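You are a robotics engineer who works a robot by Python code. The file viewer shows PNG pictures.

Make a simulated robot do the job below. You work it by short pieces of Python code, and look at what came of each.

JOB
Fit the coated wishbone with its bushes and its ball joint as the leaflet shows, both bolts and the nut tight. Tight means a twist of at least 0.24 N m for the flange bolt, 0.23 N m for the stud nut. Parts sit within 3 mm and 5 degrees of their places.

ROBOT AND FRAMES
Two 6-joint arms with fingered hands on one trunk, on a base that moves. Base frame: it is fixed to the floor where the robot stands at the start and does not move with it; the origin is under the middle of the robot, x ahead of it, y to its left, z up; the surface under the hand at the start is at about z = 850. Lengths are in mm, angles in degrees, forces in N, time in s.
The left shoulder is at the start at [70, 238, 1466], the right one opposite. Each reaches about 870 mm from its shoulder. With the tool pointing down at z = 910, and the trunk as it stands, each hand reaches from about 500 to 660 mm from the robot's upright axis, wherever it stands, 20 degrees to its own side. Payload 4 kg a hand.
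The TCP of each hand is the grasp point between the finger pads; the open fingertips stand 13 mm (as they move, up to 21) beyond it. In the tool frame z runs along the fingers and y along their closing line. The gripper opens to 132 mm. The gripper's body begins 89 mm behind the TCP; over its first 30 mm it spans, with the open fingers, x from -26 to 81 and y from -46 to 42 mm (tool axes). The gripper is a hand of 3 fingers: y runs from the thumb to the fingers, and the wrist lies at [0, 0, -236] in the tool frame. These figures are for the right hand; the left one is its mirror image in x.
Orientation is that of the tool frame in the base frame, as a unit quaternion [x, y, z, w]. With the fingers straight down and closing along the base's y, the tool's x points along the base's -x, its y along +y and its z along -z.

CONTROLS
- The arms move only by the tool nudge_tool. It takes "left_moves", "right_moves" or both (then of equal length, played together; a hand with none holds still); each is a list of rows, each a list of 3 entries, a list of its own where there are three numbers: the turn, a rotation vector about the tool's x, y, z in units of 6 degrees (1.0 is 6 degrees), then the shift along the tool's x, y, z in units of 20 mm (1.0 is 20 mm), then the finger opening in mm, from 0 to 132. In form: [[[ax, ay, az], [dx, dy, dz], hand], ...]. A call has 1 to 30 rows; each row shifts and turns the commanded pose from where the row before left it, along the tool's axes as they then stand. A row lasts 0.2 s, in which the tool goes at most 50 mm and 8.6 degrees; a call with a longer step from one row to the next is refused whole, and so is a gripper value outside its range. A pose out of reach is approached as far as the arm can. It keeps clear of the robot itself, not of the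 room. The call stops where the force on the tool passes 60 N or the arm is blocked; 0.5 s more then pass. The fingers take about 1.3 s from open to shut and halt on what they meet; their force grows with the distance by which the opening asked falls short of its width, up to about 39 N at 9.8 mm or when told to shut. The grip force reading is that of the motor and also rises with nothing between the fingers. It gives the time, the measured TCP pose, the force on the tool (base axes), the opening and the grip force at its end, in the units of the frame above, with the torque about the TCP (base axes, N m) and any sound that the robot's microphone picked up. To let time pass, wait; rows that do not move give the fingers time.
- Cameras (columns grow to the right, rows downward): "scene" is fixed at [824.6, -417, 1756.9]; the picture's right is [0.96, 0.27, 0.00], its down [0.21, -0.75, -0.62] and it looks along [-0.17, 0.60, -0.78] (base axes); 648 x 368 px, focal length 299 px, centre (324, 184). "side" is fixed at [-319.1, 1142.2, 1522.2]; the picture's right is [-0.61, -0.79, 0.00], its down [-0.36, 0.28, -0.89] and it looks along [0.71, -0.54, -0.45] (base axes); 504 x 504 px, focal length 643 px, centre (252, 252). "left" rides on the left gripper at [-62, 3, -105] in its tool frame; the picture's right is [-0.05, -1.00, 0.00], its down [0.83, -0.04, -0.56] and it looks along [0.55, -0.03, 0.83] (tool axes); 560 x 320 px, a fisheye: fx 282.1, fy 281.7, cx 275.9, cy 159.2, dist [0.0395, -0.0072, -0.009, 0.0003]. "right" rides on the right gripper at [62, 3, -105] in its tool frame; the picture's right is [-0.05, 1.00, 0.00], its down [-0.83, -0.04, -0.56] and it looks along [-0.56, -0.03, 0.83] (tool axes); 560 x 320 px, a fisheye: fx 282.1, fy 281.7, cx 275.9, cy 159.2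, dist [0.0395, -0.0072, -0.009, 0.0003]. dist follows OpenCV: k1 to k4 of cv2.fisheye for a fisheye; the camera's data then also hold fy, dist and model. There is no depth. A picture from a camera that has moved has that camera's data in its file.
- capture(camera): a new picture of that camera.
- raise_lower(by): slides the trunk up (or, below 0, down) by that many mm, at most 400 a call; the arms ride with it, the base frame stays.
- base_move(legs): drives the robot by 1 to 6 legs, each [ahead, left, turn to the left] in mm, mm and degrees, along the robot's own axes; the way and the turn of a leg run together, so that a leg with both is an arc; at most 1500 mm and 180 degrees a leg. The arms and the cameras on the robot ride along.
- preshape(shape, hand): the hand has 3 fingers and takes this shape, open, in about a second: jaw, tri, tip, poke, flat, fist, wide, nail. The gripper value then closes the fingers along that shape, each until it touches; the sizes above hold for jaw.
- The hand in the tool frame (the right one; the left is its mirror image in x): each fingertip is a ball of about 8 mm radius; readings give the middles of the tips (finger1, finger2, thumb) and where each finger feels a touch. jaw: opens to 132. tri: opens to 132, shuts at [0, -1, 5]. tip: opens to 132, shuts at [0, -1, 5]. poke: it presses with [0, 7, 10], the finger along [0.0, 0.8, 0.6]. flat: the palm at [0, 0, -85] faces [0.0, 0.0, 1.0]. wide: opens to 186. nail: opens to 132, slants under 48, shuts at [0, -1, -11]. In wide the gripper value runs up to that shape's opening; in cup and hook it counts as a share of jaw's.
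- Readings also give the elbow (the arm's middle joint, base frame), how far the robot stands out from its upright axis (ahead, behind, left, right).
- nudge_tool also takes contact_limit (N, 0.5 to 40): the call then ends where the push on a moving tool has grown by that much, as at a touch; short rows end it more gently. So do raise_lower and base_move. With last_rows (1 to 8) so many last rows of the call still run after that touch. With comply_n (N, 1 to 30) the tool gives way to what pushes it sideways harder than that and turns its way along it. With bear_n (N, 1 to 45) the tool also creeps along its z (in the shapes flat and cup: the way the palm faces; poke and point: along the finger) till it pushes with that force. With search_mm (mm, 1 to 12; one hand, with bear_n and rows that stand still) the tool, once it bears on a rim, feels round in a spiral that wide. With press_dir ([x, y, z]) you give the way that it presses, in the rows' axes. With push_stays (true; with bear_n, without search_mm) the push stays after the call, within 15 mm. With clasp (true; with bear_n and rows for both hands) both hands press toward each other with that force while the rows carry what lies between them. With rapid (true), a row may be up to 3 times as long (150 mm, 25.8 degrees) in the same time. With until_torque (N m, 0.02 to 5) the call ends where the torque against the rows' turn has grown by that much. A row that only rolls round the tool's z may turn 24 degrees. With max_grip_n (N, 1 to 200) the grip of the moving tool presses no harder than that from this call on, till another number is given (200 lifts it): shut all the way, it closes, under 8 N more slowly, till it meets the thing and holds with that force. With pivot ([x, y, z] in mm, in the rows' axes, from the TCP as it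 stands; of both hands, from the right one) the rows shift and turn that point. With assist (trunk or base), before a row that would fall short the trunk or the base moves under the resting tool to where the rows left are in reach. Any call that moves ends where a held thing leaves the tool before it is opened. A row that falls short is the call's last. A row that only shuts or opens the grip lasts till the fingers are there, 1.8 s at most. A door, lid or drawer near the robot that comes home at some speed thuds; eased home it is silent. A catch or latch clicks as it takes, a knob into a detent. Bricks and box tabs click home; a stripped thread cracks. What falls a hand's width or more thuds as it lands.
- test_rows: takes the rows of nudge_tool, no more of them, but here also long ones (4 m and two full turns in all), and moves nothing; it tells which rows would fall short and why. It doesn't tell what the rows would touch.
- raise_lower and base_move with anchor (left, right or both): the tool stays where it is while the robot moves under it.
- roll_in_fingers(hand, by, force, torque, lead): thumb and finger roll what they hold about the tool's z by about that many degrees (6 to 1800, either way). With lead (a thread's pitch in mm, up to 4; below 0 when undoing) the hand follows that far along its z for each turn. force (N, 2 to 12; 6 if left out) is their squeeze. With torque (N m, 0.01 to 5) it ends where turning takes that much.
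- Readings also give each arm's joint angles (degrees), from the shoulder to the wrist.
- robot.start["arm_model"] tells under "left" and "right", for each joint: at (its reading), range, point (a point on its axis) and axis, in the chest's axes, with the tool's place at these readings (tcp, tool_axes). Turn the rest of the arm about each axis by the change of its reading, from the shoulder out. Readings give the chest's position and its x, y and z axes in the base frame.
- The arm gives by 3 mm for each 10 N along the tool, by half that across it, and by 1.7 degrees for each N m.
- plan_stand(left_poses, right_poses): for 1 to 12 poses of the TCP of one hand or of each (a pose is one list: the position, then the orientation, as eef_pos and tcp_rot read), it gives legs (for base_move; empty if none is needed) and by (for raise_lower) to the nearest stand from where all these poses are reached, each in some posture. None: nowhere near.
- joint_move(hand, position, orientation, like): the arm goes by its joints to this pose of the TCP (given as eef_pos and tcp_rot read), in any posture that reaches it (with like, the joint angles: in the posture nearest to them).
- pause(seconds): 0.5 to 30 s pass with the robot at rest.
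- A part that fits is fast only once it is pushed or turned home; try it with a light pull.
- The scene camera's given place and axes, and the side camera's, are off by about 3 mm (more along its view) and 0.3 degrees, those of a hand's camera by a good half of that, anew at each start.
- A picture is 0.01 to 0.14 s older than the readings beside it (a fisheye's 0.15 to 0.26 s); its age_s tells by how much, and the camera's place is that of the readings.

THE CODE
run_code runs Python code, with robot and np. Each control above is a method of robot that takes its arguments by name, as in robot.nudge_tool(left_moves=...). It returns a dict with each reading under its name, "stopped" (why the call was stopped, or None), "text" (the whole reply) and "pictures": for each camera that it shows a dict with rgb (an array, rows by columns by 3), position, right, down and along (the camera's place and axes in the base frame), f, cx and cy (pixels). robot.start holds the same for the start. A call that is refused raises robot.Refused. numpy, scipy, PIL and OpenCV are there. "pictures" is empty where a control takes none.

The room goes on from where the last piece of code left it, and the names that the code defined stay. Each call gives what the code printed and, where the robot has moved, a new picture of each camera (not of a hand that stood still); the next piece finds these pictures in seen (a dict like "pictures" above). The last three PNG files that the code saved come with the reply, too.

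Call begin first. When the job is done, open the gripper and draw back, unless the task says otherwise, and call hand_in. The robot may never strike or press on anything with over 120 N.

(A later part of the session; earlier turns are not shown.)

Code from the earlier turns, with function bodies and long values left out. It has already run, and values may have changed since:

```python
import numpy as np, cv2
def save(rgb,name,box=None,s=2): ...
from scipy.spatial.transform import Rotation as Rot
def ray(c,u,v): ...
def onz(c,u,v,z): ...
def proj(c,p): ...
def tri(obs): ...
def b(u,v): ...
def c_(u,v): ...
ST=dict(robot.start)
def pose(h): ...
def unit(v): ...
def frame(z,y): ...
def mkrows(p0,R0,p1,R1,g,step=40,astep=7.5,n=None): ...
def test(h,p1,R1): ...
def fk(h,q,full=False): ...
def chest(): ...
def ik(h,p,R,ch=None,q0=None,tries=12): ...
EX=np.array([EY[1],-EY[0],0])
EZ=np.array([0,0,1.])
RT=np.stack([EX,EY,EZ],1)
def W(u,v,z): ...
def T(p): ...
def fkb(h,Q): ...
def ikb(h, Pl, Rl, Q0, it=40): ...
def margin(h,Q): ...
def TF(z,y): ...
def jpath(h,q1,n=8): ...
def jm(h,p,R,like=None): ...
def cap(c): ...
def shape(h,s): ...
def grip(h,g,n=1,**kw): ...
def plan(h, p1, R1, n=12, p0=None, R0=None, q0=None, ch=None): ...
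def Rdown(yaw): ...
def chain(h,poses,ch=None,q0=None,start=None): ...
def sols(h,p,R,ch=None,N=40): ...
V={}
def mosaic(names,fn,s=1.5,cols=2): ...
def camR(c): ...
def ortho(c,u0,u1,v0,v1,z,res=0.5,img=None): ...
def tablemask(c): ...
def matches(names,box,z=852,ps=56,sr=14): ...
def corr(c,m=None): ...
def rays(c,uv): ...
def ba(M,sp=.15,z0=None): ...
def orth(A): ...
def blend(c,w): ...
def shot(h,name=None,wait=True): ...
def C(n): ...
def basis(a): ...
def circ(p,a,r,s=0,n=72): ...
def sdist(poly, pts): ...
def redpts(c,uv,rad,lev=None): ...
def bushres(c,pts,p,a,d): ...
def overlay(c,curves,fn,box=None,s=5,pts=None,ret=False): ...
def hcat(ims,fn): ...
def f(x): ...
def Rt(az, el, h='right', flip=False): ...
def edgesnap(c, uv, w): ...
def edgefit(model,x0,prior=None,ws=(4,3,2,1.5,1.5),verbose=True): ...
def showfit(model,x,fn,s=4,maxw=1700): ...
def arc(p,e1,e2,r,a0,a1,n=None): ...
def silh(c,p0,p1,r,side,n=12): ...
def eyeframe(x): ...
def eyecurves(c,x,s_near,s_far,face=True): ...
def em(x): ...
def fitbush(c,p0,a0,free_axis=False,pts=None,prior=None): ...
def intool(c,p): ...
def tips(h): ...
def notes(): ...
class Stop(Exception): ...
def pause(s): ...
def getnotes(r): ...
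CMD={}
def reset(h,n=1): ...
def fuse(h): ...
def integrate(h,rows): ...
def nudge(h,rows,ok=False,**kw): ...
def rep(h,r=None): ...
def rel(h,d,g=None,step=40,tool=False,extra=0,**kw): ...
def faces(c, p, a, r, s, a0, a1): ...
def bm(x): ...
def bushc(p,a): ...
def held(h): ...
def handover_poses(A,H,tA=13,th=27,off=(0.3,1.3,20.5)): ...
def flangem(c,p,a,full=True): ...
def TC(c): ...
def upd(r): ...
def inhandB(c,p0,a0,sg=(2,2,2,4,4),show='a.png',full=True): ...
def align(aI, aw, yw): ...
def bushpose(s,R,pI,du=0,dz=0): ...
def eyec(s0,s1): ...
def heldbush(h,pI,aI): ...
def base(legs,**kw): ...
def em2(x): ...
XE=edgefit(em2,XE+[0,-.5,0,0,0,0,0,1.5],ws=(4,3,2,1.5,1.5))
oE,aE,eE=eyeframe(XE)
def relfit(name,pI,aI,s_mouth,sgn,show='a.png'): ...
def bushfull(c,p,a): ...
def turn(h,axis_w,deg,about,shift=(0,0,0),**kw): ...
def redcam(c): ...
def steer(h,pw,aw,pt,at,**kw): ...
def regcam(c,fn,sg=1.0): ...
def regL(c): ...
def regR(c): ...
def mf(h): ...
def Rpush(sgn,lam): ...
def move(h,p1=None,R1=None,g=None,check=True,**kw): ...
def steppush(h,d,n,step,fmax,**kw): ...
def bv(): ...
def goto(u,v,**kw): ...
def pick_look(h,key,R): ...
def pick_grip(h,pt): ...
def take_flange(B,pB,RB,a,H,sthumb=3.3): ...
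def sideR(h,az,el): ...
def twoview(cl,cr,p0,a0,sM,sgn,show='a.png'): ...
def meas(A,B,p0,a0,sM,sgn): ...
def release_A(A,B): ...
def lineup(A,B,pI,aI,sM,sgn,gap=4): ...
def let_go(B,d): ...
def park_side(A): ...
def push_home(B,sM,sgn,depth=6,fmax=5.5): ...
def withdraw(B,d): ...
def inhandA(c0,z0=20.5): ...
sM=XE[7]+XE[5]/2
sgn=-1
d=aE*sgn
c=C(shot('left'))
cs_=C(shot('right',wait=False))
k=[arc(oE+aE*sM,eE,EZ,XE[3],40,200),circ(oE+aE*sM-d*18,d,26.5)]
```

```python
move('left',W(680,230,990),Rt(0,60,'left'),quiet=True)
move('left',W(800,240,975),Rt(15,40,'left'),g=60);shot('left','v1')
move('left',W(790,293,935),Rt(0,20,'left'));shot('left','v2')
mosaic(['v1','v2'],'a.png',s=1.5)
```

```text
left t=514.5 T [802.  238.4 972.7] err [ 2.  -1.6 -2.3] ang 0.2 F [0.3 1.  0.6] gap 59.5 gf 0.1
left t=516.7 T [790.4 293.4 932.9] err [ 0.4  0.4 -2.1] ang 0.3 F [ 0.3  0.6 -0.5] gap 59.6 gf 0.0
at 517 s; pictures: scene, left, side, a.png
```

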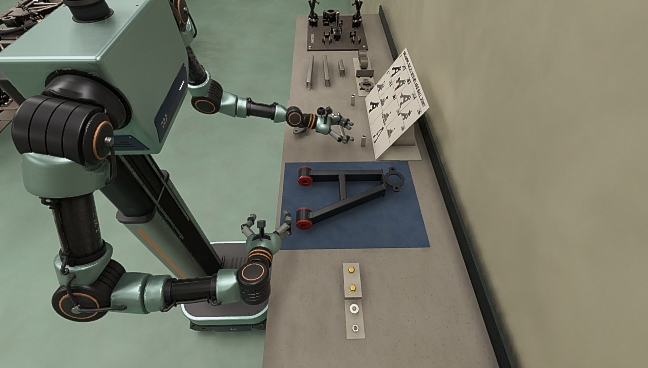

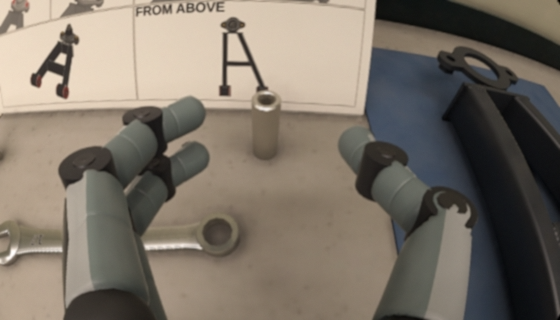

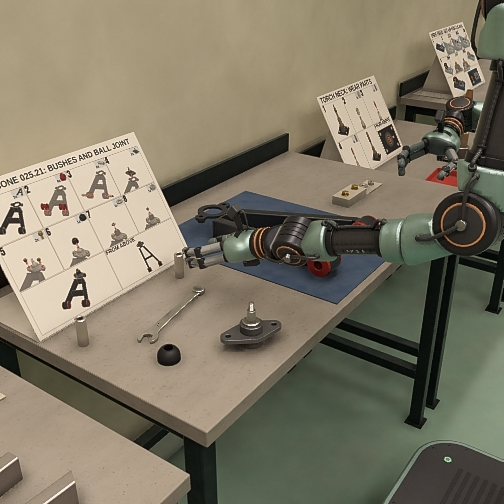

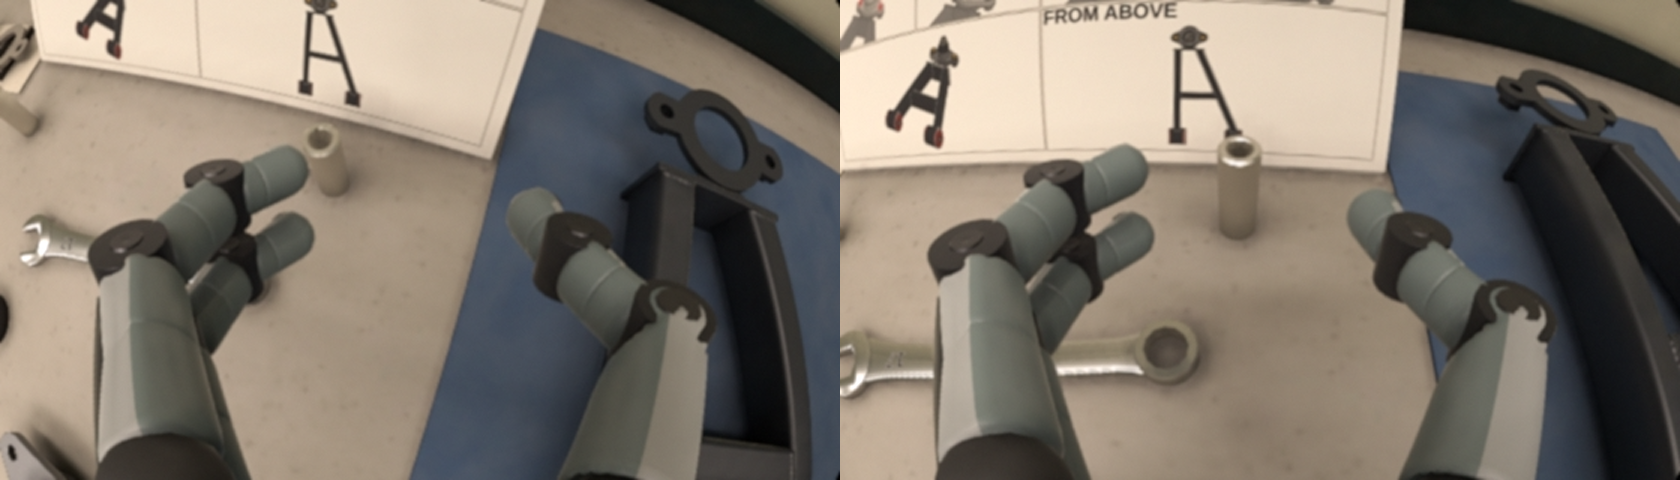

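```python
c1,c2=C('v1'),C('v2')
print(tri([(c1,322/1.5,135/1.5),(c2,(1238-840)/1.5,150/1.5)]),T(tri([(c1,322/1.5,135/1.5),(c2,(1238-840)/1.5,150/1.5)])[0]))
def tube_stand(c,p,r,L,ri):
    s=np.cross(EZ,p-c['position'])
    return [(c,silh(c,p+EZ*4,p+EZ*(L-5),r,s,14)),(c,silh(c,p+EZ*4,p+EZ*(L-5),r,-s,14)),faces(c,p,EZ,r-.3,.3,115,245),faces(c,p,EZ,ri,L,0,350)]
def sm(x): return tube_stand(c1,W(x[0],x[1],850),*x[2:5])+tube_stand(c2,W(x[0],x[1],850),*x[2:5])
t0=T(tri([(c1,322/1.5,135/1.5),(c2,(1238-840)/1.5,150/1.5)])[0])
xs=edgefit(sm,[t0[0],t0[1],9.7,t0[2]-850,6],ws=(3,2,1.5,1.5));showfit(sm,xs,'a.png',s=8)
```

```text
(array([733.4, 535.7, 899.5]), [0.2, 0.2]) [857.2 300.  899.5]
fit [852.62, 299.21, 10.13, 54.04, 5.87] rms 0.47 n 212
at 517 s; pictures: a.png
```

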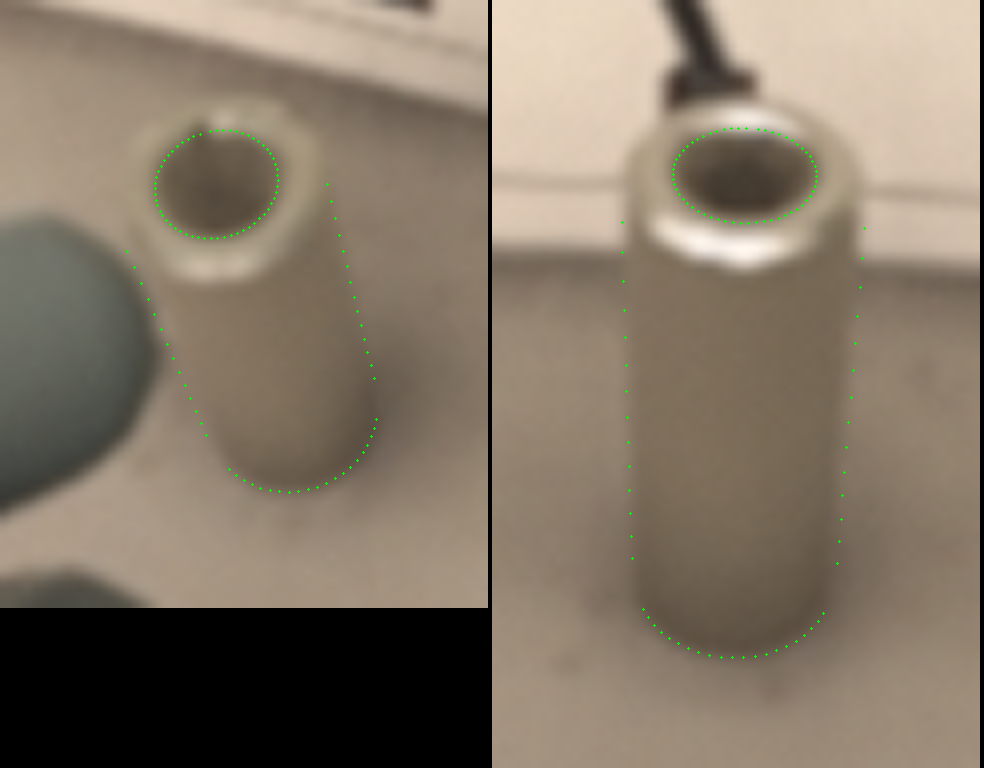

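```python
SL=55.0;SR=10.0
def fit_stand_tool(c0,pw):
    ct=TC(c0);R=c0['tR'];p0=R.T@(pw-c0['tp']);a=R.T@EZ;e1=unit(np.cross(a,[0,1,0]));e2=np.cross(a,e1)
    def m(x):
        p=p0+e1*x[0]+e2*x[1]+a*x[2];s=np.cross(a,p-ct['position'])
        return [(ct,silh(ct,p+a*4,p+a*(SL-5),SR,s,14)),(ct,silh(ct,p+a*4,p+a*(SL-5),SR,-s,14)),faces(ct,p,a,SR-.3,.3,115,245),faces(ct,p,a,5.9,SL-.7,0,350)]
    x=edgefit(m,np.zeros(3),prior=lambda x:x/[2,2,.7],ws=(4,3,2,1.5));showfit(m,x,'a.png',s=6);return p0+e1*x[0]+e2*x[1]+a*x[2],a
def sleeve_approach(h,pS,R):
    tg=pS+EZ*36.6-4.6*R[:,2];back=unit(R[:,2]*[1,1,0])
    move(h,tg-back*45+[0,0,15],R,g=50,quiet=True);move(h,tg-back*22,R,step=10,quiet=True)
    p,a=fit_stand_tool(shot(h),pS);want=R.T@(pS-(tg-back*22));e=p-want;print('err in tool',e)
    tg=tg+R@e*[1,1,.5];move(h,tg,R,step=4,contact_limit=2)
    p,a=fit_stand_tool(shot(h),pS+R@e);print('thumb level point',p+a*36.6)
    return p,a
pS=W(852.6,299.2,850);RS=Rt(0,18,'left')
pT,aT=sleeve_approach('left',pS,RS)
```

```text
!! ["left hand out of reach, approached as far as the arm can: row 1 (row 1: the arm can't take that pose from this posture; short by 20.0 mm and 1.0 degrees)"]
Traceback (most recent call last):
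  File "code88", line 17, in <module>
    pT,aT=sleeve_approach('left',pS,RS)
          ~~~~~~~~~~~~~~~^^^^^^^^^^^^^^
  File "code88", line 11, in sleeve_approach
    move(h,tg-back*45+[0,0,15],R,g=50,quiet=True);move(h,tg-back*22,R,step=10,quiet=True)
    ~~~~^^^^^^^^^^^^^^^^^^^^^^^^^^^^^^^^^^^^^^^^^
  File "code61", line 12, in move
    if 'out of reach' in r['text']: raise Stop('out of reach')
                                    ^^^^^^^^^^^^^^^^^^^^^^^^^^
Stop: out of reach
at 518 s; pictures: scene, left, side
```

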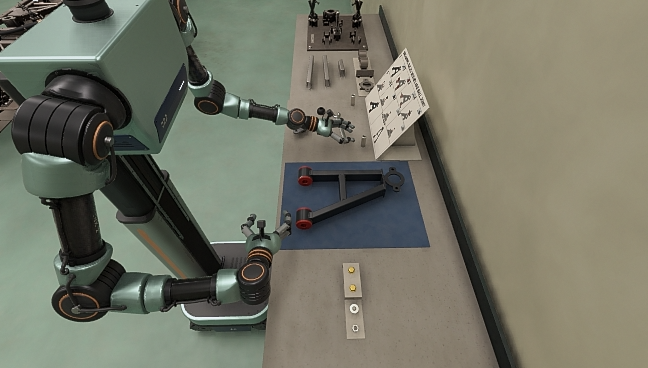

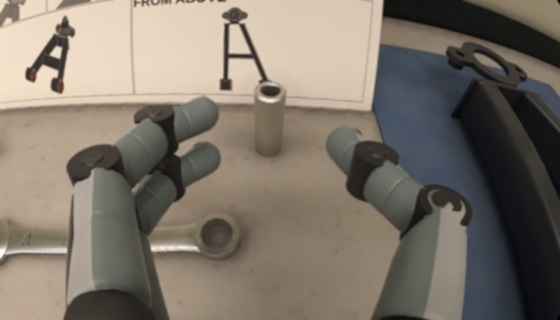

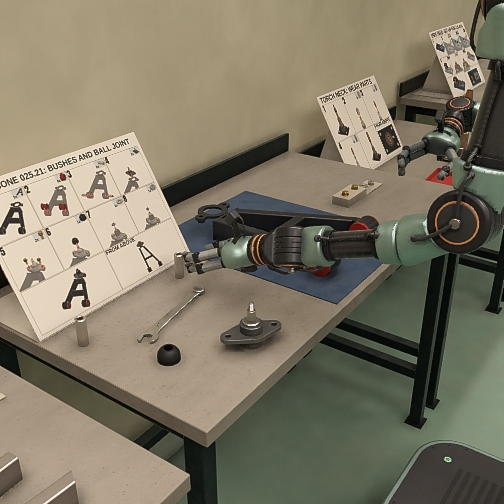

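```python
print(ST['left_joint angles'],T(pose('left')[0]))
for az in(20,30):
    R=Rt(az,18,'left');tg=pS+EZ*36.6-4.6*R[:,2];back=unit(R[:,2]*[1,1,0])
    chain('left',[(W(780,290,960),Rt(0,32,'left')),(tg-back*55+[0,0,50],Rt(az,30,'left')),(tg-back*45+[0,0,15],R),(tg,R),(tg+[0,0,60],R)])
```

```text
[-2.8, 12.2, 0.0, 75.0, 71.1, -3.8, 30.4] [795.  295.7 920.8]
   [780. 290. 960.] err 0.0 margin 21.5 [ -5.   15.3   0.   92.7  14.8 -29.6  90.6]
   [796.8 278.9 938. ] err 0.0 margin 10.1 [  0.    1.1   0.   84.2 -33.5 -30.4 130.9]
   [806.2 282.3 903. ] err 70.8 margin 0.0 [  3.3   0.4   0.   65.4 -95.1 -18.4 172. ]
   [848.5 297.7 888. ] err 134.9 margin 0.0 [  14.1    2.     0.    48.7 -111.3  -18.7  172. ]
   [848.5 297.7 948. ] err 121.8 margin 0.0 [  8.1   2.3   0.   68.1 -71.7 -18.5 169.3]
   [780. 290. 960.] err 0.0 margin 21.5 [ -5.   15.3   0.   92.7  14.8 -29.6  90.6]
   [801.2 269.5 938. ] err 0.0 margin 4.1 [  3.6  -4.9   0.   79.9 -51.5 -37.1 146.6]
   [809.8 274.5 903. ] err 75.0 margin 0.0 [  7.5  -4.5   0.   59.9 -96.9 -30.2 172. ]
   [848.8 297.  888. ] err 123.0 margin 0.0 [  18.5   -1.7    0.    42.  -106.2  -30.2  172. ]
   [848.8 297.  948. ] err 113.1 margin 0.0 [ 11.4  -2.1   0.   63.9 -81.  -29.4 172. ]
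at 518 s; pictures: none, as the robot has not moved
```

```python
def chat(u=None,v=None,z=None):
    cp,cR=chest();t=T(cp)
    if u is not None: t[0]=u
    if v is not None: t[1]=v
    if z is not None: t[2]=z
    return W(*t),RT.copy()
R=Rt(0,18,'left');tg=pS+EZ*36.6-4.6*R[:,2];back=EX
for z in(1340,1280):
    ch=chat(z=z);p0,R0=W(780,290,960),Rt(0,32,'left')
    q0=[s for s in sols('left',p0,R0,ch) if s[5]<0 and s[1]<90][0];print(z,q0)
    chain('left',[(tg-back*45+[0,0,15],R),(tg,R),(tg+[0,0,60],R)],ch=ch,q0=q0,start=(p0,R0))
    cp,cR=ch;q=[s for s in sols('left',tg,R,ch) if s[5]<0 and s[1]<90][0];print('elbow',T(cp+cR@fkb('left',q[None])[2][0,3]))
```

```text
1340 [ -5.5  22.1   0.  109.5  13.8 -45.3 100.2]
   [803.2 299.2 903. ] err 0.0 margin 25.7 [ -5.4  16.7   0.   90.1  16.7 -12.9  90.1]
   [848.2 299.2 888. ] err 0.0 margin 23.0 [  3.7  14.    0.   77.9  29.6 -10.6  73.9]
   [848.2 299.2 948. ] err 0.0 margin 23.2 [  2.1  16.7   0.   90.3  16.6 -20.5  90.2]
elbow [ 315.6  276.1 1032.8]
1280 [ -2.9  26.9   0.  117.3  15.7 -54.9 104.8]
   [803.2 299.2 903. ] err 0.0 margin 27.6 [ -6.4  20.5   0.  101.4  10.7 -22.8 100.3]
   [848.2 299.2 888. ] err 0.0 margin 25.7 [  2.1  16.7   0.   90.3  16.6 -20.5  90.2]
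   [848.2 299.2 948. ] err 0.0 margin 26.0 [  2.6  20.    0.  100.1  13.9 -30.4  96.8]
elbow [306.9 291.  975.6]
at 518 s; pictures: none, as the robot has not moved
```

```python
def trunk(by,**kw):
    r=upd(robot.raise_lower(by=float(by),**kw));reset('left');reset('right');print('chest z',ST['chest position'][2],T(pose('left')[0]),T(pose('right')[0]));return r
move('left',W(780,290,960),Rt(0,32,'left'),quiet=True)
trunk(-150,anchor='both')
pT,aT=sleeve_approach('left',pS,RS)
```

```text
!! ["left hand out of reach, approached as far as the arm can: row 1 (row 1: the arm can't take that pose from this posture; short by 20.0 mm and 6.0 degrees)"]
Traceback (most recent call last):
  File "code91", line 4, in <module>
    move('left',W(780,290,960),Rt(0,32,'left'),quiet=True)
    ~~~~^^^^^^^^^^^^^^^^^^^^^^^^^^^^^^^^^^^^^^^^^^^^^^^^^^
  File "code61", line 12, in move
    if 'out of reach' in r['text']: raise Stop('out of reach')
                                    ^^^^^^^^^^^^^^^^^^^^^^^^^^
Stop: out of reach
at 519 s; pictures: scene, side
```

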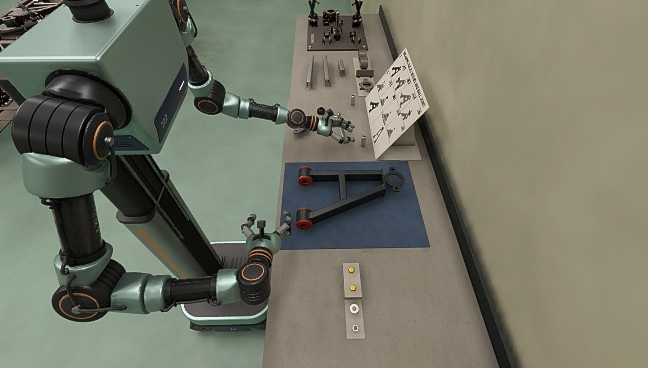

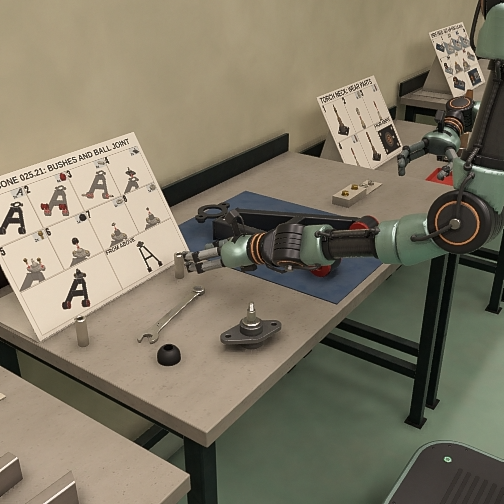

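```python
def jm(h,p,R,show=True,pick=None):
    ss=[s for s in sols(h,p,R) if s[5]<0 and s[1]<100];q0=np.array(ST[h+'_joint angles'])
    q=min(ss,key=lambda s:np.abs(s-q0).sum())
    cp,cR=chest();P_,_,pts,_=fkb(h,np.linspace(q0,q,9));zs=np.array([T(cp+cR@x) for x in P_])
    if show: print(zs.tolist().__len__(),'tcp min',zs.min(0),'max',zs.max(0))
    if zs[:,2].min()<min(zs[0,2],zs[-1,2])-12: raise Stop('dips')
    r=upd(robot.joint_move(hand=h,position=[float(x) for x in p],orientation=[float(x) for x in Rot.from_matrix(R).as_quat()],like=[float(x) for x in q]))
    reset(h);rep(h);print('   q',ST[h+'_joint angles']);return r
jm('left',W(780,290,960),Rt(0,32,'left'))
trunk(-150,anchor='both')
pT,aT=sleeve_approach('left',pS,RS)
```

```text
9 tcp min [780.  271.9 924.6] max [793.3 294.5 960. ]
left t=521.0 T [780.5 290.4 960. ] F [ 0.6  0.6 -0.4] Tq [-0.0, -0.01, 0.0] gap 50.0 gf 0.1
   q [-5.7, 15.1, 0.0, 93.7, 13.9, -29.8, 91.2]
chest z 1287.9 [779.9 290.1 961.1] [ 519.1 -170.  1020.7]
fit [1.18, -0.46, 1.68] rms 0.48 n 110
err in tool [-2.  -1.5 -0.7]
left t=527.7 T [849.1 296.1 888.7] err [ 0.9 -1.6 -0.4] ang 0.3 F [ 0.  -0.3  0.1] gap 50.0 gf 0.1
fit [1.33, 0.15, 0.24] rms 0.51 n 105
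thumb level point [-0.9  1.4  2. ]
at 528 s; pictures: scene, left, side, a.png
```

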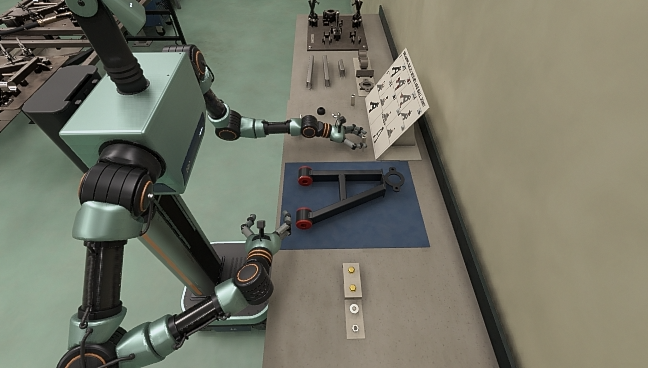

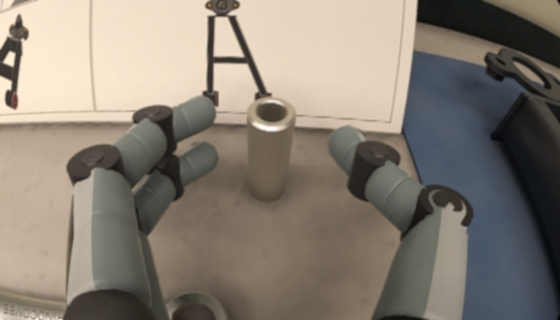

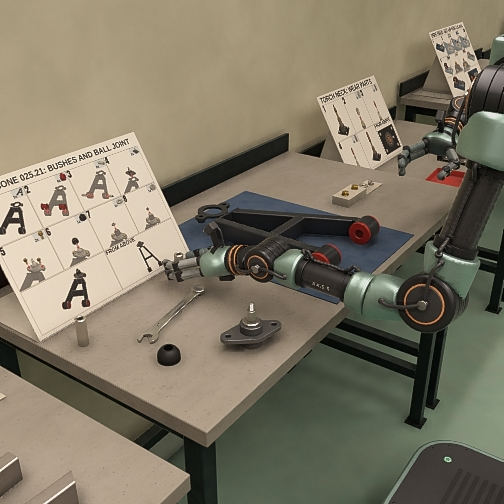

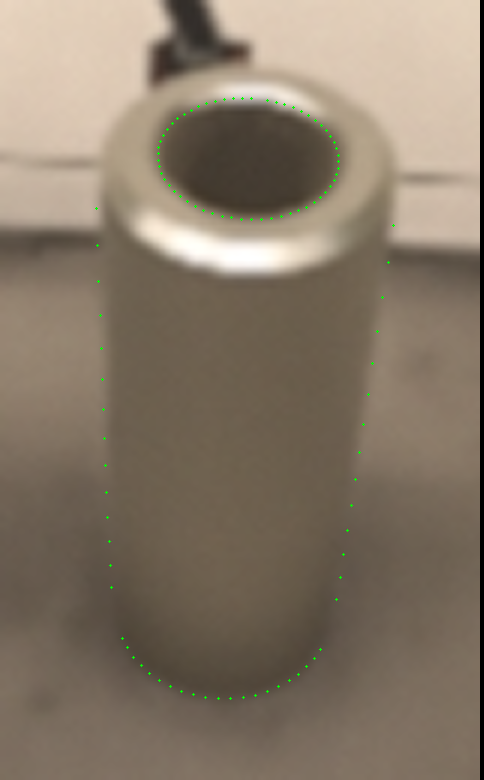

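```python
def sleeve_grip(h,pT,aT):
    e=pT+aT*36.6-np.array([0,0.1,4.6]);e=e-aT*(e@aT)
    if np.linalg.norm(e)>.7: rel(h,e*.9,tool=True)
    grip(h,30);grip(h,0,max_grip_n=5,n=3);tips(h);grip(h,0,max_grip_n=10,n=2);tips(h)
    rel(h,[0,0,5]);held(h);pause(1);held(h)
    return pT-e*.9
def fit_held_sleeve(c0,p0,a0,show='a.png',sg=(1.5,1,1.5,4,3),L=None):
    ct=TC(c0);a,e1,e2=basis(a0)
    def un(x):
        aa=unit(a+np.radians(x[3])*e1+np.radians(x[4])*e2);return p0+a*36.6+x[:3]-aa*36.6,aa
    def m(x):
        p,aa=un(x);s=np.cross(aa,p-ct['position'])
        return [(ct,silh(ct,p+aa*2,p+aa*14,SR,s,8)),(ct,silh(ct,p+aa*2,p+aa*14,SR,-s,8)),faces(ct,p,aa,SR-.3,.3,115,245),faces(ct,p,aa,6.1,SL-.7,0,350),faces(ct,p,aa,SR-.4,SL-.8,-50,50)]
    x=edgefit(m,np.zeros(5),prior=lambda x:x/np.array(sg),ws=(4,3,2,1.5));showfit(m,x,show,s=6);p,aa=un(x)
    print('end',p,'axis',aa*57.3,'thumb point',p+aa*36.6);return p,aa
p0=sleeve_grip('left',pT,aT)
pI,aI=fit_held_sleeve(shot('left'),p0,aT)
```

```text
left t=528.7 T [846.3 298.  887.2] F [-0.3 -0.1 -0.7] Tq [0.01, -0.03, 0.01] gap 50.0 gf 0.0
   tips [[-12.0, 14.7, 5.3], [11.9, 14.3, 5.2], [0.3, -16.6, 4.3]] touch [[-11.1, 8.3, 2.7], [10.2, 9.3, 5.5], [0.5, -10.2, 3.6]] gap 15.7 gf 4.6
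   tips [[-12.3, 15.3, 5.6], [11.9, 14.8, 6.5], [-0.3, -16.3, 4.3]] touch [[-10.6, 9.1, 2.8], [12.2, 9.1, 6.4], [-0.3, -9.3, 3.6]] gap 13.2 gf 9.6
left t=532.3 T [846.4 297.9 893.1] F [ 0.   0.5 -0.7] Tq [0.04, -0.02, -0.01] gap 12.7 gf 10.1
    left gap 12.7 touch [[-11.1, 9.1, 3.4], [10.6, 9.3, 5.3], [-0.3, -9.4, 3.8]]
    left gap 12.7 touch [[-11.8, 8.8, 2.9], [11.0, 9.4, 6.2], [0.7, -10.0, 4.4]]
fit [0.36, -0.02, -1.08, -1.71, -0.63] rms 0.50 n 104
end [33.7  1.5 13.8] axis [-54.6  -2.  -17.2] thumb point [-1.1  0.2  2.8]
at 534 s; pictures: scene, left, side, a.png
```

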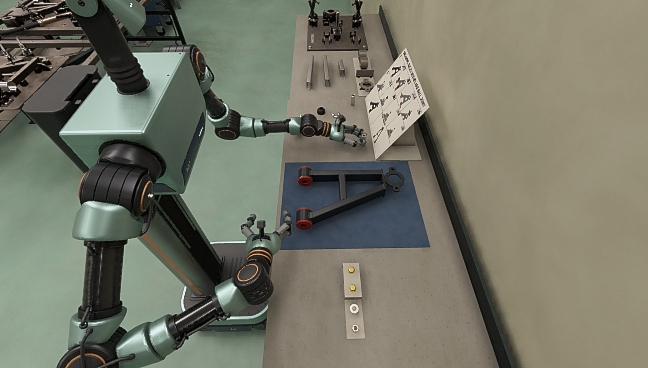

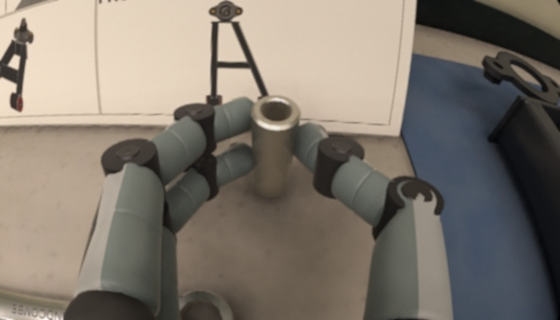

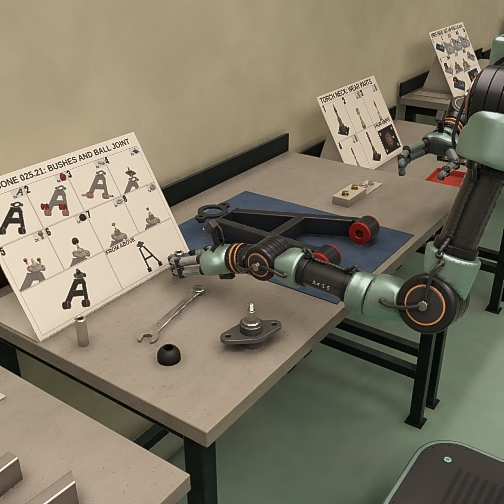

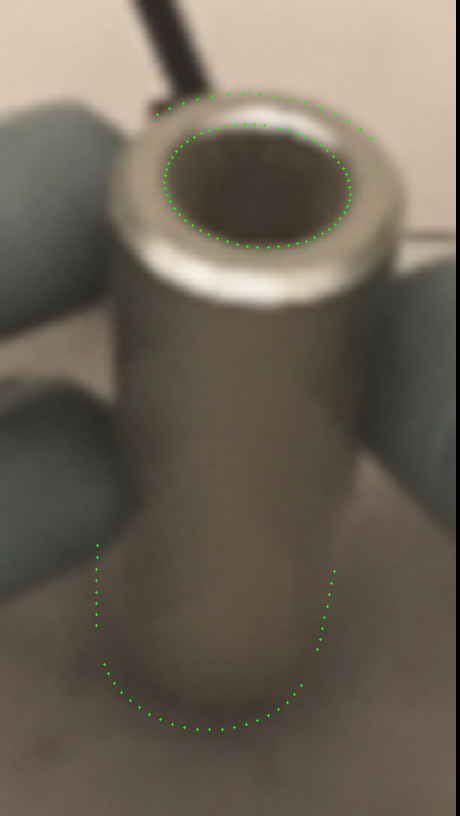

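```python
rel('left',[-15,0,50],step=10);held('left')
def Rsleeve(lead,d,rho):
    # lead: leading direction in tool frame; hand above, leaning toward the robot by rho
    A=frame(lead,[0,0,-1]);up=EZ*np.cos(np.radians(rho))-eE*np.sin(np.radians(rho));Bm=frame(d,up);return Bm@A.T
d=-aE;sF=XE[7]+XE[5]/2+5.8
for z in(1290,1440):
  for vb in(-150,-30,60):
    for rho in(0,20,40):
        R=Rsleeve(-aI,d,rho);p=oE+aE*(sF+4)-R@pI
        ss=[s for s in sols('left',p,R,chat(v=vb,z=z),N=24) if s[5]<0 and s[1]<100]
        print(z,vb,rho,[s.round().tolist() for s in ss])
```

```text
left t=535.5 T [832.4 297.  942.7] F [-0.  -0.4  0.1] Tq [0.02, -0.01, 0.01] gap 12.7 gf 10.4
    left gap 12.7 touch [[-10.9, 8.9, 2.8], [10.7, 9.2, 6.0], [-0.5, -10.1, 3.7]]
1290 -150 0 [[1.0, 39.0, 0.0, 109.0, 59.0, -101.0, -161.0]]
1290 -150 20 [[-20.0, 59.0, 0.0, 121.0, 62.0, -63.0, -157.0]]
1290 -150 40 [[-43.0, 76.0, 0.0, 125.0, 30.0, -23.0, -128.0]]
1290 -30 0 []
1290 -30 20 [[-11.0, 14.0, 0.0, 128.0, 30.0, -94.0, -167.0]]
1290 -30 40 []
1290 60 0 []
1290 60 20 []
1290 60 40 []
1440 -150 0 []
1440 -150 20 []
1440 -150 40 [[-26.0, 31.0, 0.0, 98.0, 57.0, -33.0, 163.0]]
1440 -30 0 []
1440 -30 20 []
1440 -30 40 [[-25.0, 8.0, 0.0, 105.0, 32.0, -42.0, 165.0]]
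1440 60 0 []
1440 60 20 []
1440 60 40 []
at 535 s; pictures: scene, left, side
```

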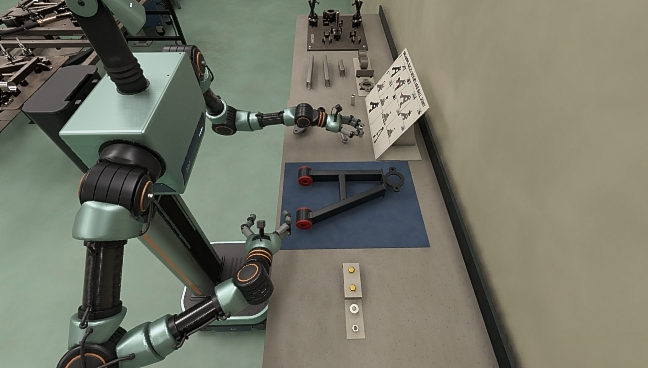

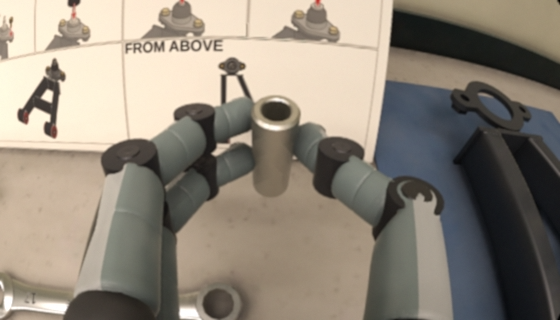

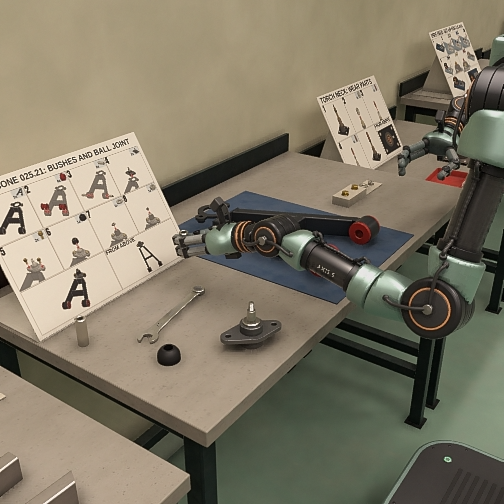

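```python
d=aE;sF=XE[6]-XE[5]/2-5.8
for z in(1290,1380,1440):
  for vb in(-470,-560):
    for rho in(0,15):
        R=Rsleeve(-aI,d,rho);p=oE+aE*(sF-4)-R@pI
        ss=[s for s in sols('left',p,R,chat(v=vb,z=z),N=24) if s[5]<0 and s[1]<100]
        print(z,vb,rho,[s.round().tolist() for s in ss])
print(T(p))
```

```text
1290 -470 0 []
1290 -470 15 [[-6.0, 3.0, 0.0, 126.0, -15.0, -105.0, -1.0]]
1290 -560 0 []
1290 -560 15 [[-9.0, 34.0, 0.0, 123.0, 14.0, -99.0, 18.0]]
1380 -470 0 [[0.0, 2.0, 0.0, 104.0, -16.0, -104.0, -2.0]]
1380 -470 15 [[-11.0, 2.0, 0.0, 113.0, -16.0, -88.0, 4.0]]
1380 -560 0 [[-0.0, 20.0, 0.0, 101.0, 2.0, -101.0, 3.0]]
1380 -560 15 [[-12.0, 24.0, 0.0, 110.0, 4.0, -85.0, 12.0]]
1440 -470 0 [[-1.0, 1.0, 0.0, 94.0, -16.0, -93.0, 1.0]]
1440 -470 15 [[-11.0, 2.0, 0.0, 103.0, -16.0, -78.0, 7.0]]
1440 -560 0 [[-0.0, 16.0, 0.0, 91.0, -1.0, -91.0, 2.0]]
1440 -560 15 [[-11.0, 19.0, 0.0, 100.0, -0.0, -75.0, 11.0]]
[ 608.9 -155.5  883.1]
at 535 s; pictures: none, as the robot has not moved
```

```python
move('left',W(730,280,965),Rt(0,60,'left'),step=15,astep=5,quiet=True);held('left')
trunk(120,anchor='both');held('left')
R=Rsleeve(-aI,d,0)
move('left',W(620,290,960),R,step=15,astep=6,quiet=True);held('left')
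goto(196,-480);held('left')
pI,aI=fit_held_sleeve(shot('left'),pI,aI,show='b.png');R=Rsleeve(-aI,d,0)
p=oE+aE*(sF-12)+EZ*.8-R@pI
move('left',p+[0,0,25],R,step=15,quiet=True);move('left',p,R,step=4,contact_limit=3);held('left')
c=C(shot('left','w1'));overlay(c,[circ(oE+aE*sF,aE,r) for r in(10.5,26)],'a.png',s=6)
```

```text
left gap 12.6 touch [[-10.5, 9.8, 2.7], [11.0, 8.4, 6.2], [0.3, -9.6, 3.9]]
chest z 1405.6 [728.  280.2 963.5] [ 519.6 -169.8 1021.6]
    left gap 12.7 touch [[-11.0, 8.6, 3.1], [11.3, 8.7, 6.4], [-0.8, -10.3, 3.9]]
    left gap 13.2 touch [[-9.8, 8.5, 3.0], [11.4, 8.8, 7.2], [-0.3, -10.0, 4.4]]
base [ 187.7 -486.7] 17.4 chest z 1406.0
    left gap 13.2 touch [[-9.5, 9.3, 2.6], [11.3, 9.0, 6.4], [0.3, -9.4, 4.6]]
fit [-1.69, 0.78, -5.0, -0.58, 1.57] rms 0.63 n 106
end [31.7  2.6  9.8] axis [-54.1  -2.5 -18.7] thumb point [-2.8  1.  -2.2]
left t=550.6 T [ 608.3 -160.2  880.6] err [-0.5  0.2  0.7] ang 0.3 F [-0.6 -0.  -0.1] gap 13.3 gf 10.0
    left gap 13.3 touch [[-10.1, 9.2, 2.5], [10.6, 9.0, 7.2], [0.1, -9.4, 3.7]]
at 551 s; pictures: scene, right, left, side, b.png, a.png
```

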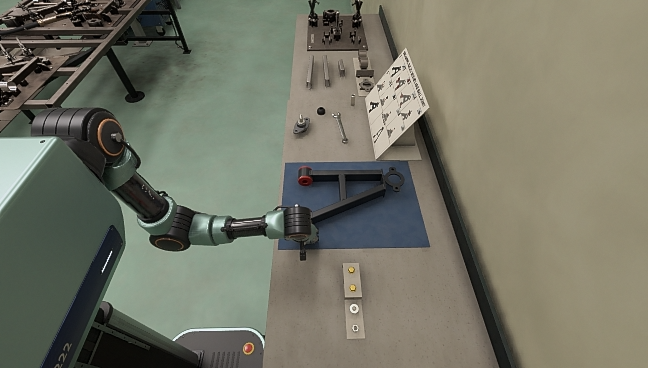

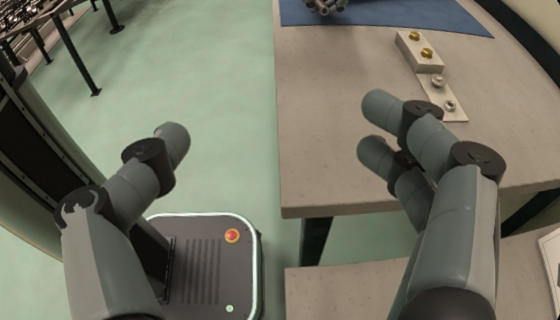

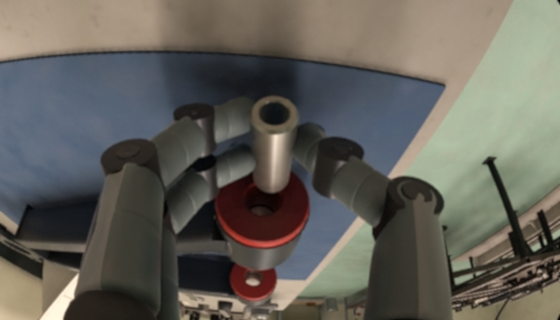

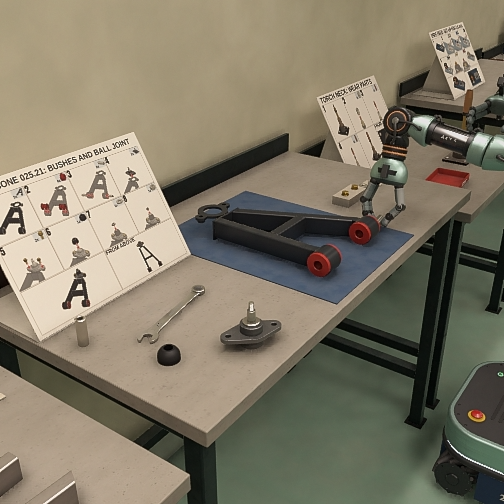

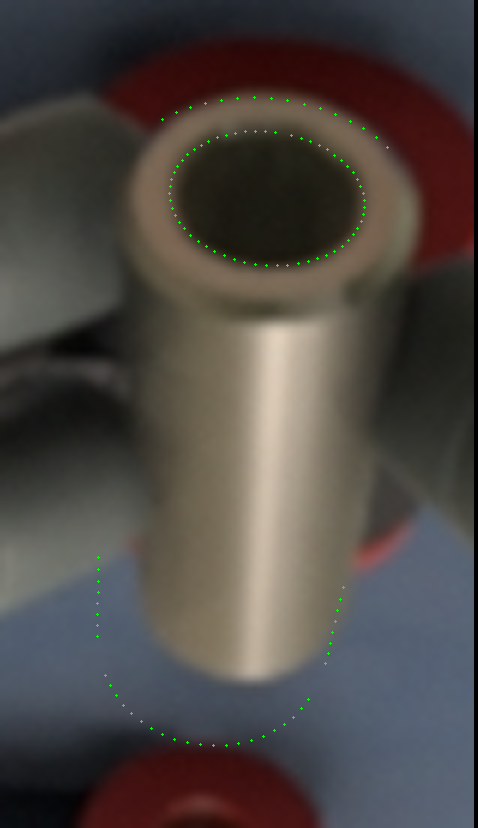

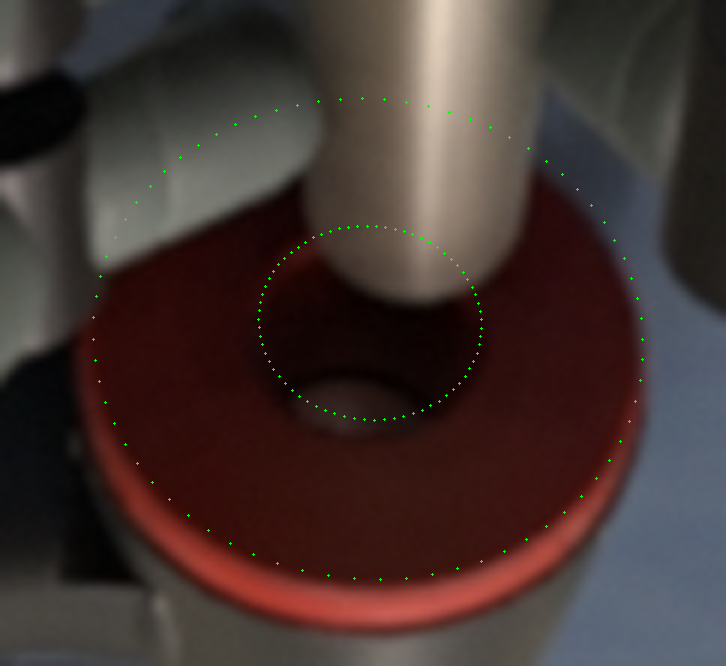

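```python
def fit_held_sleeve(c0,th0,yaw0,show='a.png',P0=(0,0,4.6),sg=(1,1,1,4,3)):
    ct=TC(c0);sx=-1 if c0['hand']=='left' else 1
    def un(x):
        th,ya=np.radians([th0+x[3],yaw0+x[4]]);aa=np.array([sx*np.sin(th)*np.cos(ya),np.sin(ya),-np.cos(th)*np.cos(ya)]);return np.array(P0)+x[:3]-aa*36.6,aa
    def m(x):
        p,aa=un(x);s=np.cross(aa,p-ct['position'])
        return [(ct,silh(ct,p+aa*2,p+aa*12,SR-.1,s,8)),(ct,silh(ct,p+aa*2,p+aa*12,SR-.1,-s,8)),faces(ct,p,aa,SR-.6,.6,115,245),faces(ct,p,aa,6.3,SL-.3,0,350),faces(ct,p,aa,SR-.6,SL-.7,-50,50)]
    x=edgefit(m,np.zeros(5),prior=lambda x:x/np.array(sg)*2,ws=(3,2,1.5,1.5));showfit(m,x,show,s=6);p,aa=un(x)
    print('end',p,'theta %.1f yaw %.1f'%(th0+x[3],yaw0+x[4]),'thumb point',p+aa*36.6);return p,aa
ct=TC('w1')
for th in(72,68,64): 
    aa=np.array([-np.sin(np.radians(th)),0,-np.cos(np.radians(th))]);print(th,proj(ct,np.array([0,0,4.6])-aa*36.6),proj(ct,np.array([0,0,4.6])+aa*18))
pI,aI=fit_held_sleeve(V['w1'],66,0,show='b.png')
def fit_bore(c0,sF,sgn,show='a.png'):
    # flange centre in the tool frame
    ct=TC(c0);R=c0['tR'];p0=R.T@(oE+aE*sF-c0['tp']);a=R.T@aE*sgn;up=R.T@EZ;e=R.T@eE
    def m(x):
        p=p0+x;return [(ct,arc(p,e,up,25.6,0,180)),(ct,arc(p+a*5.8,e,up,26.4,55,125))]
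    x=edgefit(m,np.zeros(3),prior=lambda x:x/1.0,ws=(3,2,1.5,1.5));showfit(m,x,show,s=6);return p0+x,a,e,up
def sleeve_err(c0,sF,sgn,pI,aI):
    pb,a,e,up=fit_bore(c0,sF,sgn);Bm=np.stack([e,a,up]);er=Bm@(pI-pb);print('sleeve end rel bore (u,in,z)',er,'axis',Bm@-aI*57.3);return er,Bm@-aI
er,ax=sleeve_err(V['w1'],sF,1,pI,aI)
```

```text
72 [[269.7 185.2]] [[274.3 110.5]]
68 [[269.8 181.2]] [[274.3 112.7]]
64 [[270.  177.2]] [[274.2 115.1]]
fit [-0.36, -0.06, 0.39, -0.22, 0.44] rms 0.49 n 116
end [33.  -0.3 20. ] theta 65.8 yaw 0.4 thumb point [-0.4 -0.1  5. ]
fit [0.43, -0.01, -1.31] rms 0.51 n 44
sleeve end rel bore (u,in,z) [-3.5 -7.3 -9. ] axis [-2.9 57.  -4.9]
at 551 s; pictures: b.png, a.png
```

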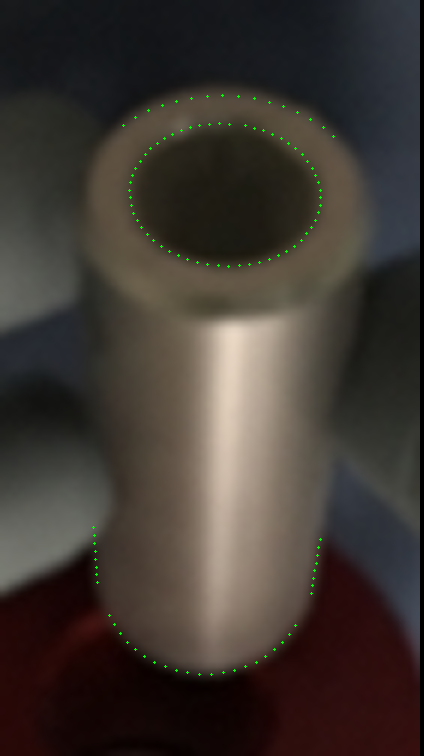

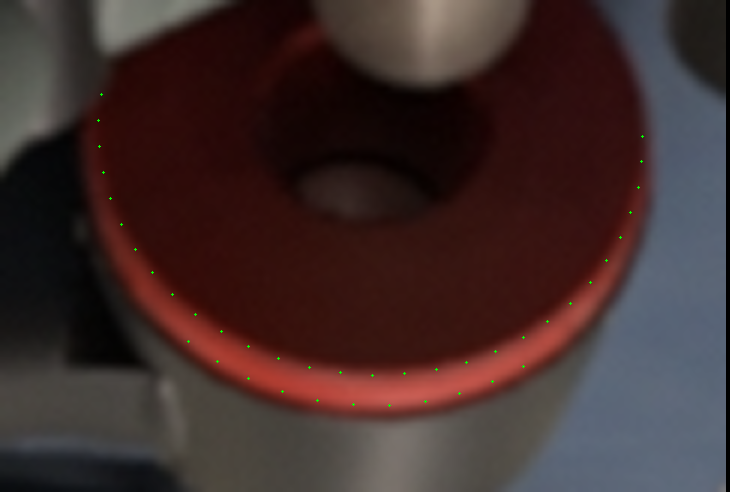

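```python
def sleeve_steer(h,er,ax,pI,sgn,want=(0,-4,0)):
    Bm=np.stack([eE,aE*sgn,EZ]);p,R,_=CMD[h];pw=p+R@pI
    steer(h,pw,Bm.T@ax,pw+Bm.T@(np.array(want)-er),aE*sgn,step=5)
grip('left',0,max_grip_n=8)
sleeve_steer('left',er,ax,pI,1)
c0=shot('left','w2');pI,aI=fit_held_sleeve(c0,65.5,.4,show='b.png');er,ax=sleeve_err(c0,sF,1,pI,aI)
```

```text
left t=552.5 T [ 611.6 -157.3  886.2] err [1.5 0.3 0.2] ang 0.2 F [ 0.1 -1.3 -0.5] gap 12.9 gf 8.2
fit [-0.53, -0.22, 0.42, -0.42, 0.07] rms 0.48 n 115
end [32.7 -0.5 20.4] theta 65.1 yaw 0.5 thumb point [-0.5 -0.2  5. ]
fit [1.33, 0.75, -0.59] rms 0.53 n 44
sleeve end rel bore (u,in,z) [ 0.8 -5.  -0.6] axis [ 0.  57.3 -1. ]
at 553 s; pictures: scene, left, side, b.png, a.png
```

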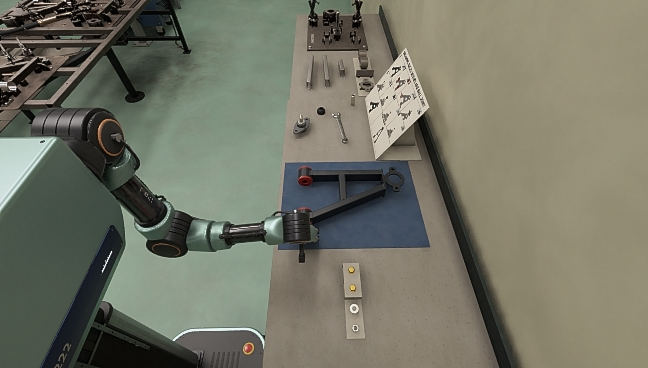

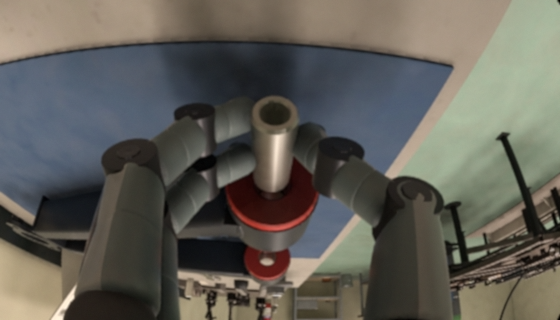

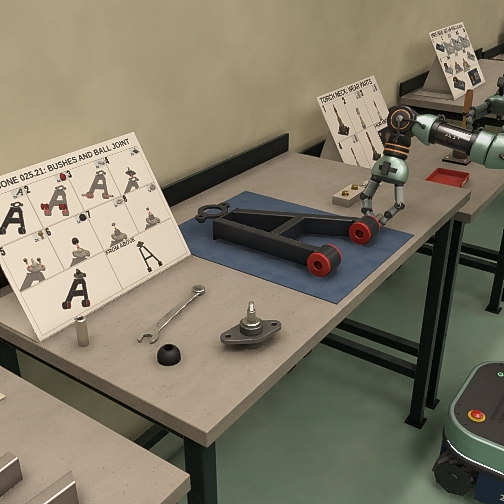

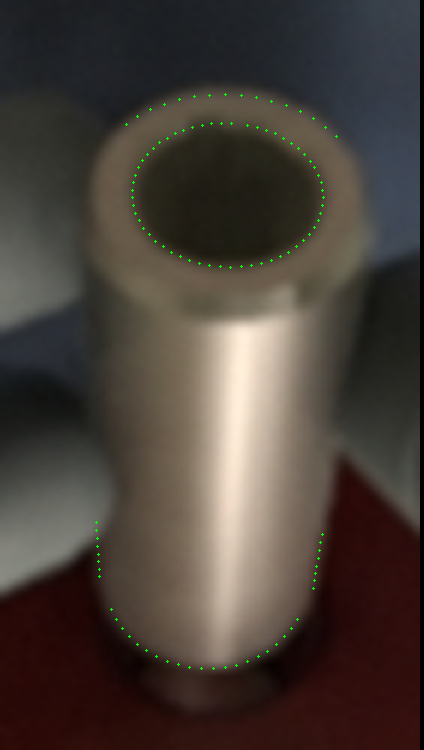

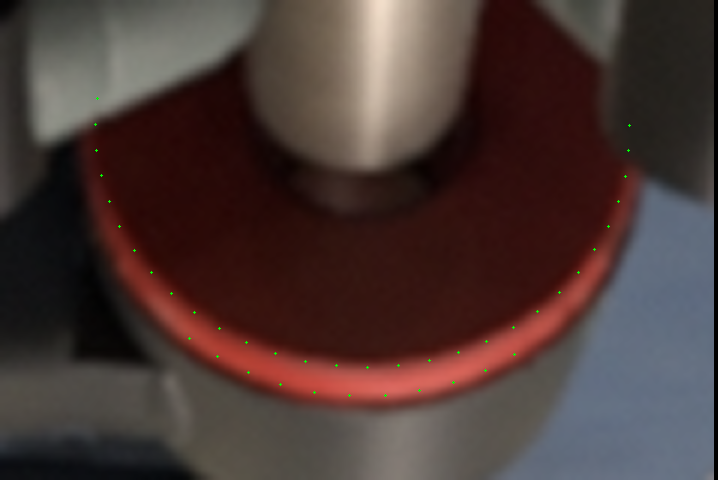

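```python
rel('left',T(aE)*2.5+[-.6,0,.7])
steppush('left',aE,12,1.5,3.0)
c0=shot('left','w3');save(c0['rgb'],'a.png',(190,70,360,260),5)
```

```text
left t=553.5 T [ 610.2 -155.5  885.9] F [-0.  -0.1 -1.1] Tq [0.0, 0.01, 0.03] gap 12.9 gf 7.8
  [ 610.6 -153.2  886.1] [-0.2  0.  -1. ] 12.9 [[-10.6, 9.3, 2.9], [10.2, 8.6, 7.3], [0.6, -10.2, 3.4]]
  [ 610.8 -153.1  887.1] [-0.1  0.2 -0.5] 12.9 [[-9.3, 9.3, 2.9], [10.7, 9.0, 7.0], [0.4, -9.9, 3.9]]
  [ 611.1 -150.   886.3] [-0.2 -0.1 -0.8] 12.9 [[-10.0, 9.0, 3.4], [10.7, 8.6, 5.9], [0.5, -10.0, 4.1]]
  [ 609.5 -148.5  886.4] [ 0.2 -0.1 -1. ] 12.9 [[-10.2, 9.0, 3.4], [11.0, 9.1, 7.2], [-0.9, -10.4, 3.9]]
  [ 611.5 -147.7  887.4] [ 0.3 -0.  -0.6] 12.9 [[-10.5, 8.9, 3.3], [10.9, 8.8, 7.0], [0.6, -9.8, 4.0]]
  [ 610.1 -145.3  886.1] [-0.1  0.2 -0.8] 12.9 [[-10.7, 9.0, 2.5], [10.2, 9.2, 7.3], [-0.5, -9.6, 4.1]]
  [ 608.9 -145.2  886.9] [ 0.1  0.3 -0.8] 12.9 [[-9.4, 9.0, 3.5], [10.8, 9.1, 7.2], [0.2, -9.9, 4.7]]
  [ 609.4 -143.9  886.3] [-0.   0.  -0.8] 12.8 [[-9.4, 8.4, 2.6], [11.0, 8.7, 7.6], [0.2, -10.2, 3.4]]
  [ 609.5 -140.5  887.4] [ 0.2 -0.1 -0.9] 12.8 [[-10.0, 8.2, 3.3], [11.4, 9.1, 7.3], [0.0, -10.0, 3.9]]
  [ 610.3 -140.8  887.5] [ 0.2 -0.2 -0.8] 12.8 [[-9.8, 8.5, 2.7], [10.5, 8.8, 6.6], [0.8, -10.0, 4.4]]
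  [ 609.1 -138.2  885.9] [-0.1  0.1 -0.9] 12.8 [[-10.1, 8.7, 3.1], [11.3, 9.0, 6.9], [0.8, -10.5, 4.4]]
  [ 608.8 -137.8  886.9] [ 0.1 -0.7 -0.8] 12.8 [[-9.6, 9.2, 3.7], [11.6, 8.4, 6.8], [0.3, -10.6, 4.1]]
at 565 s; pictures: scene, left, side, a.png
```

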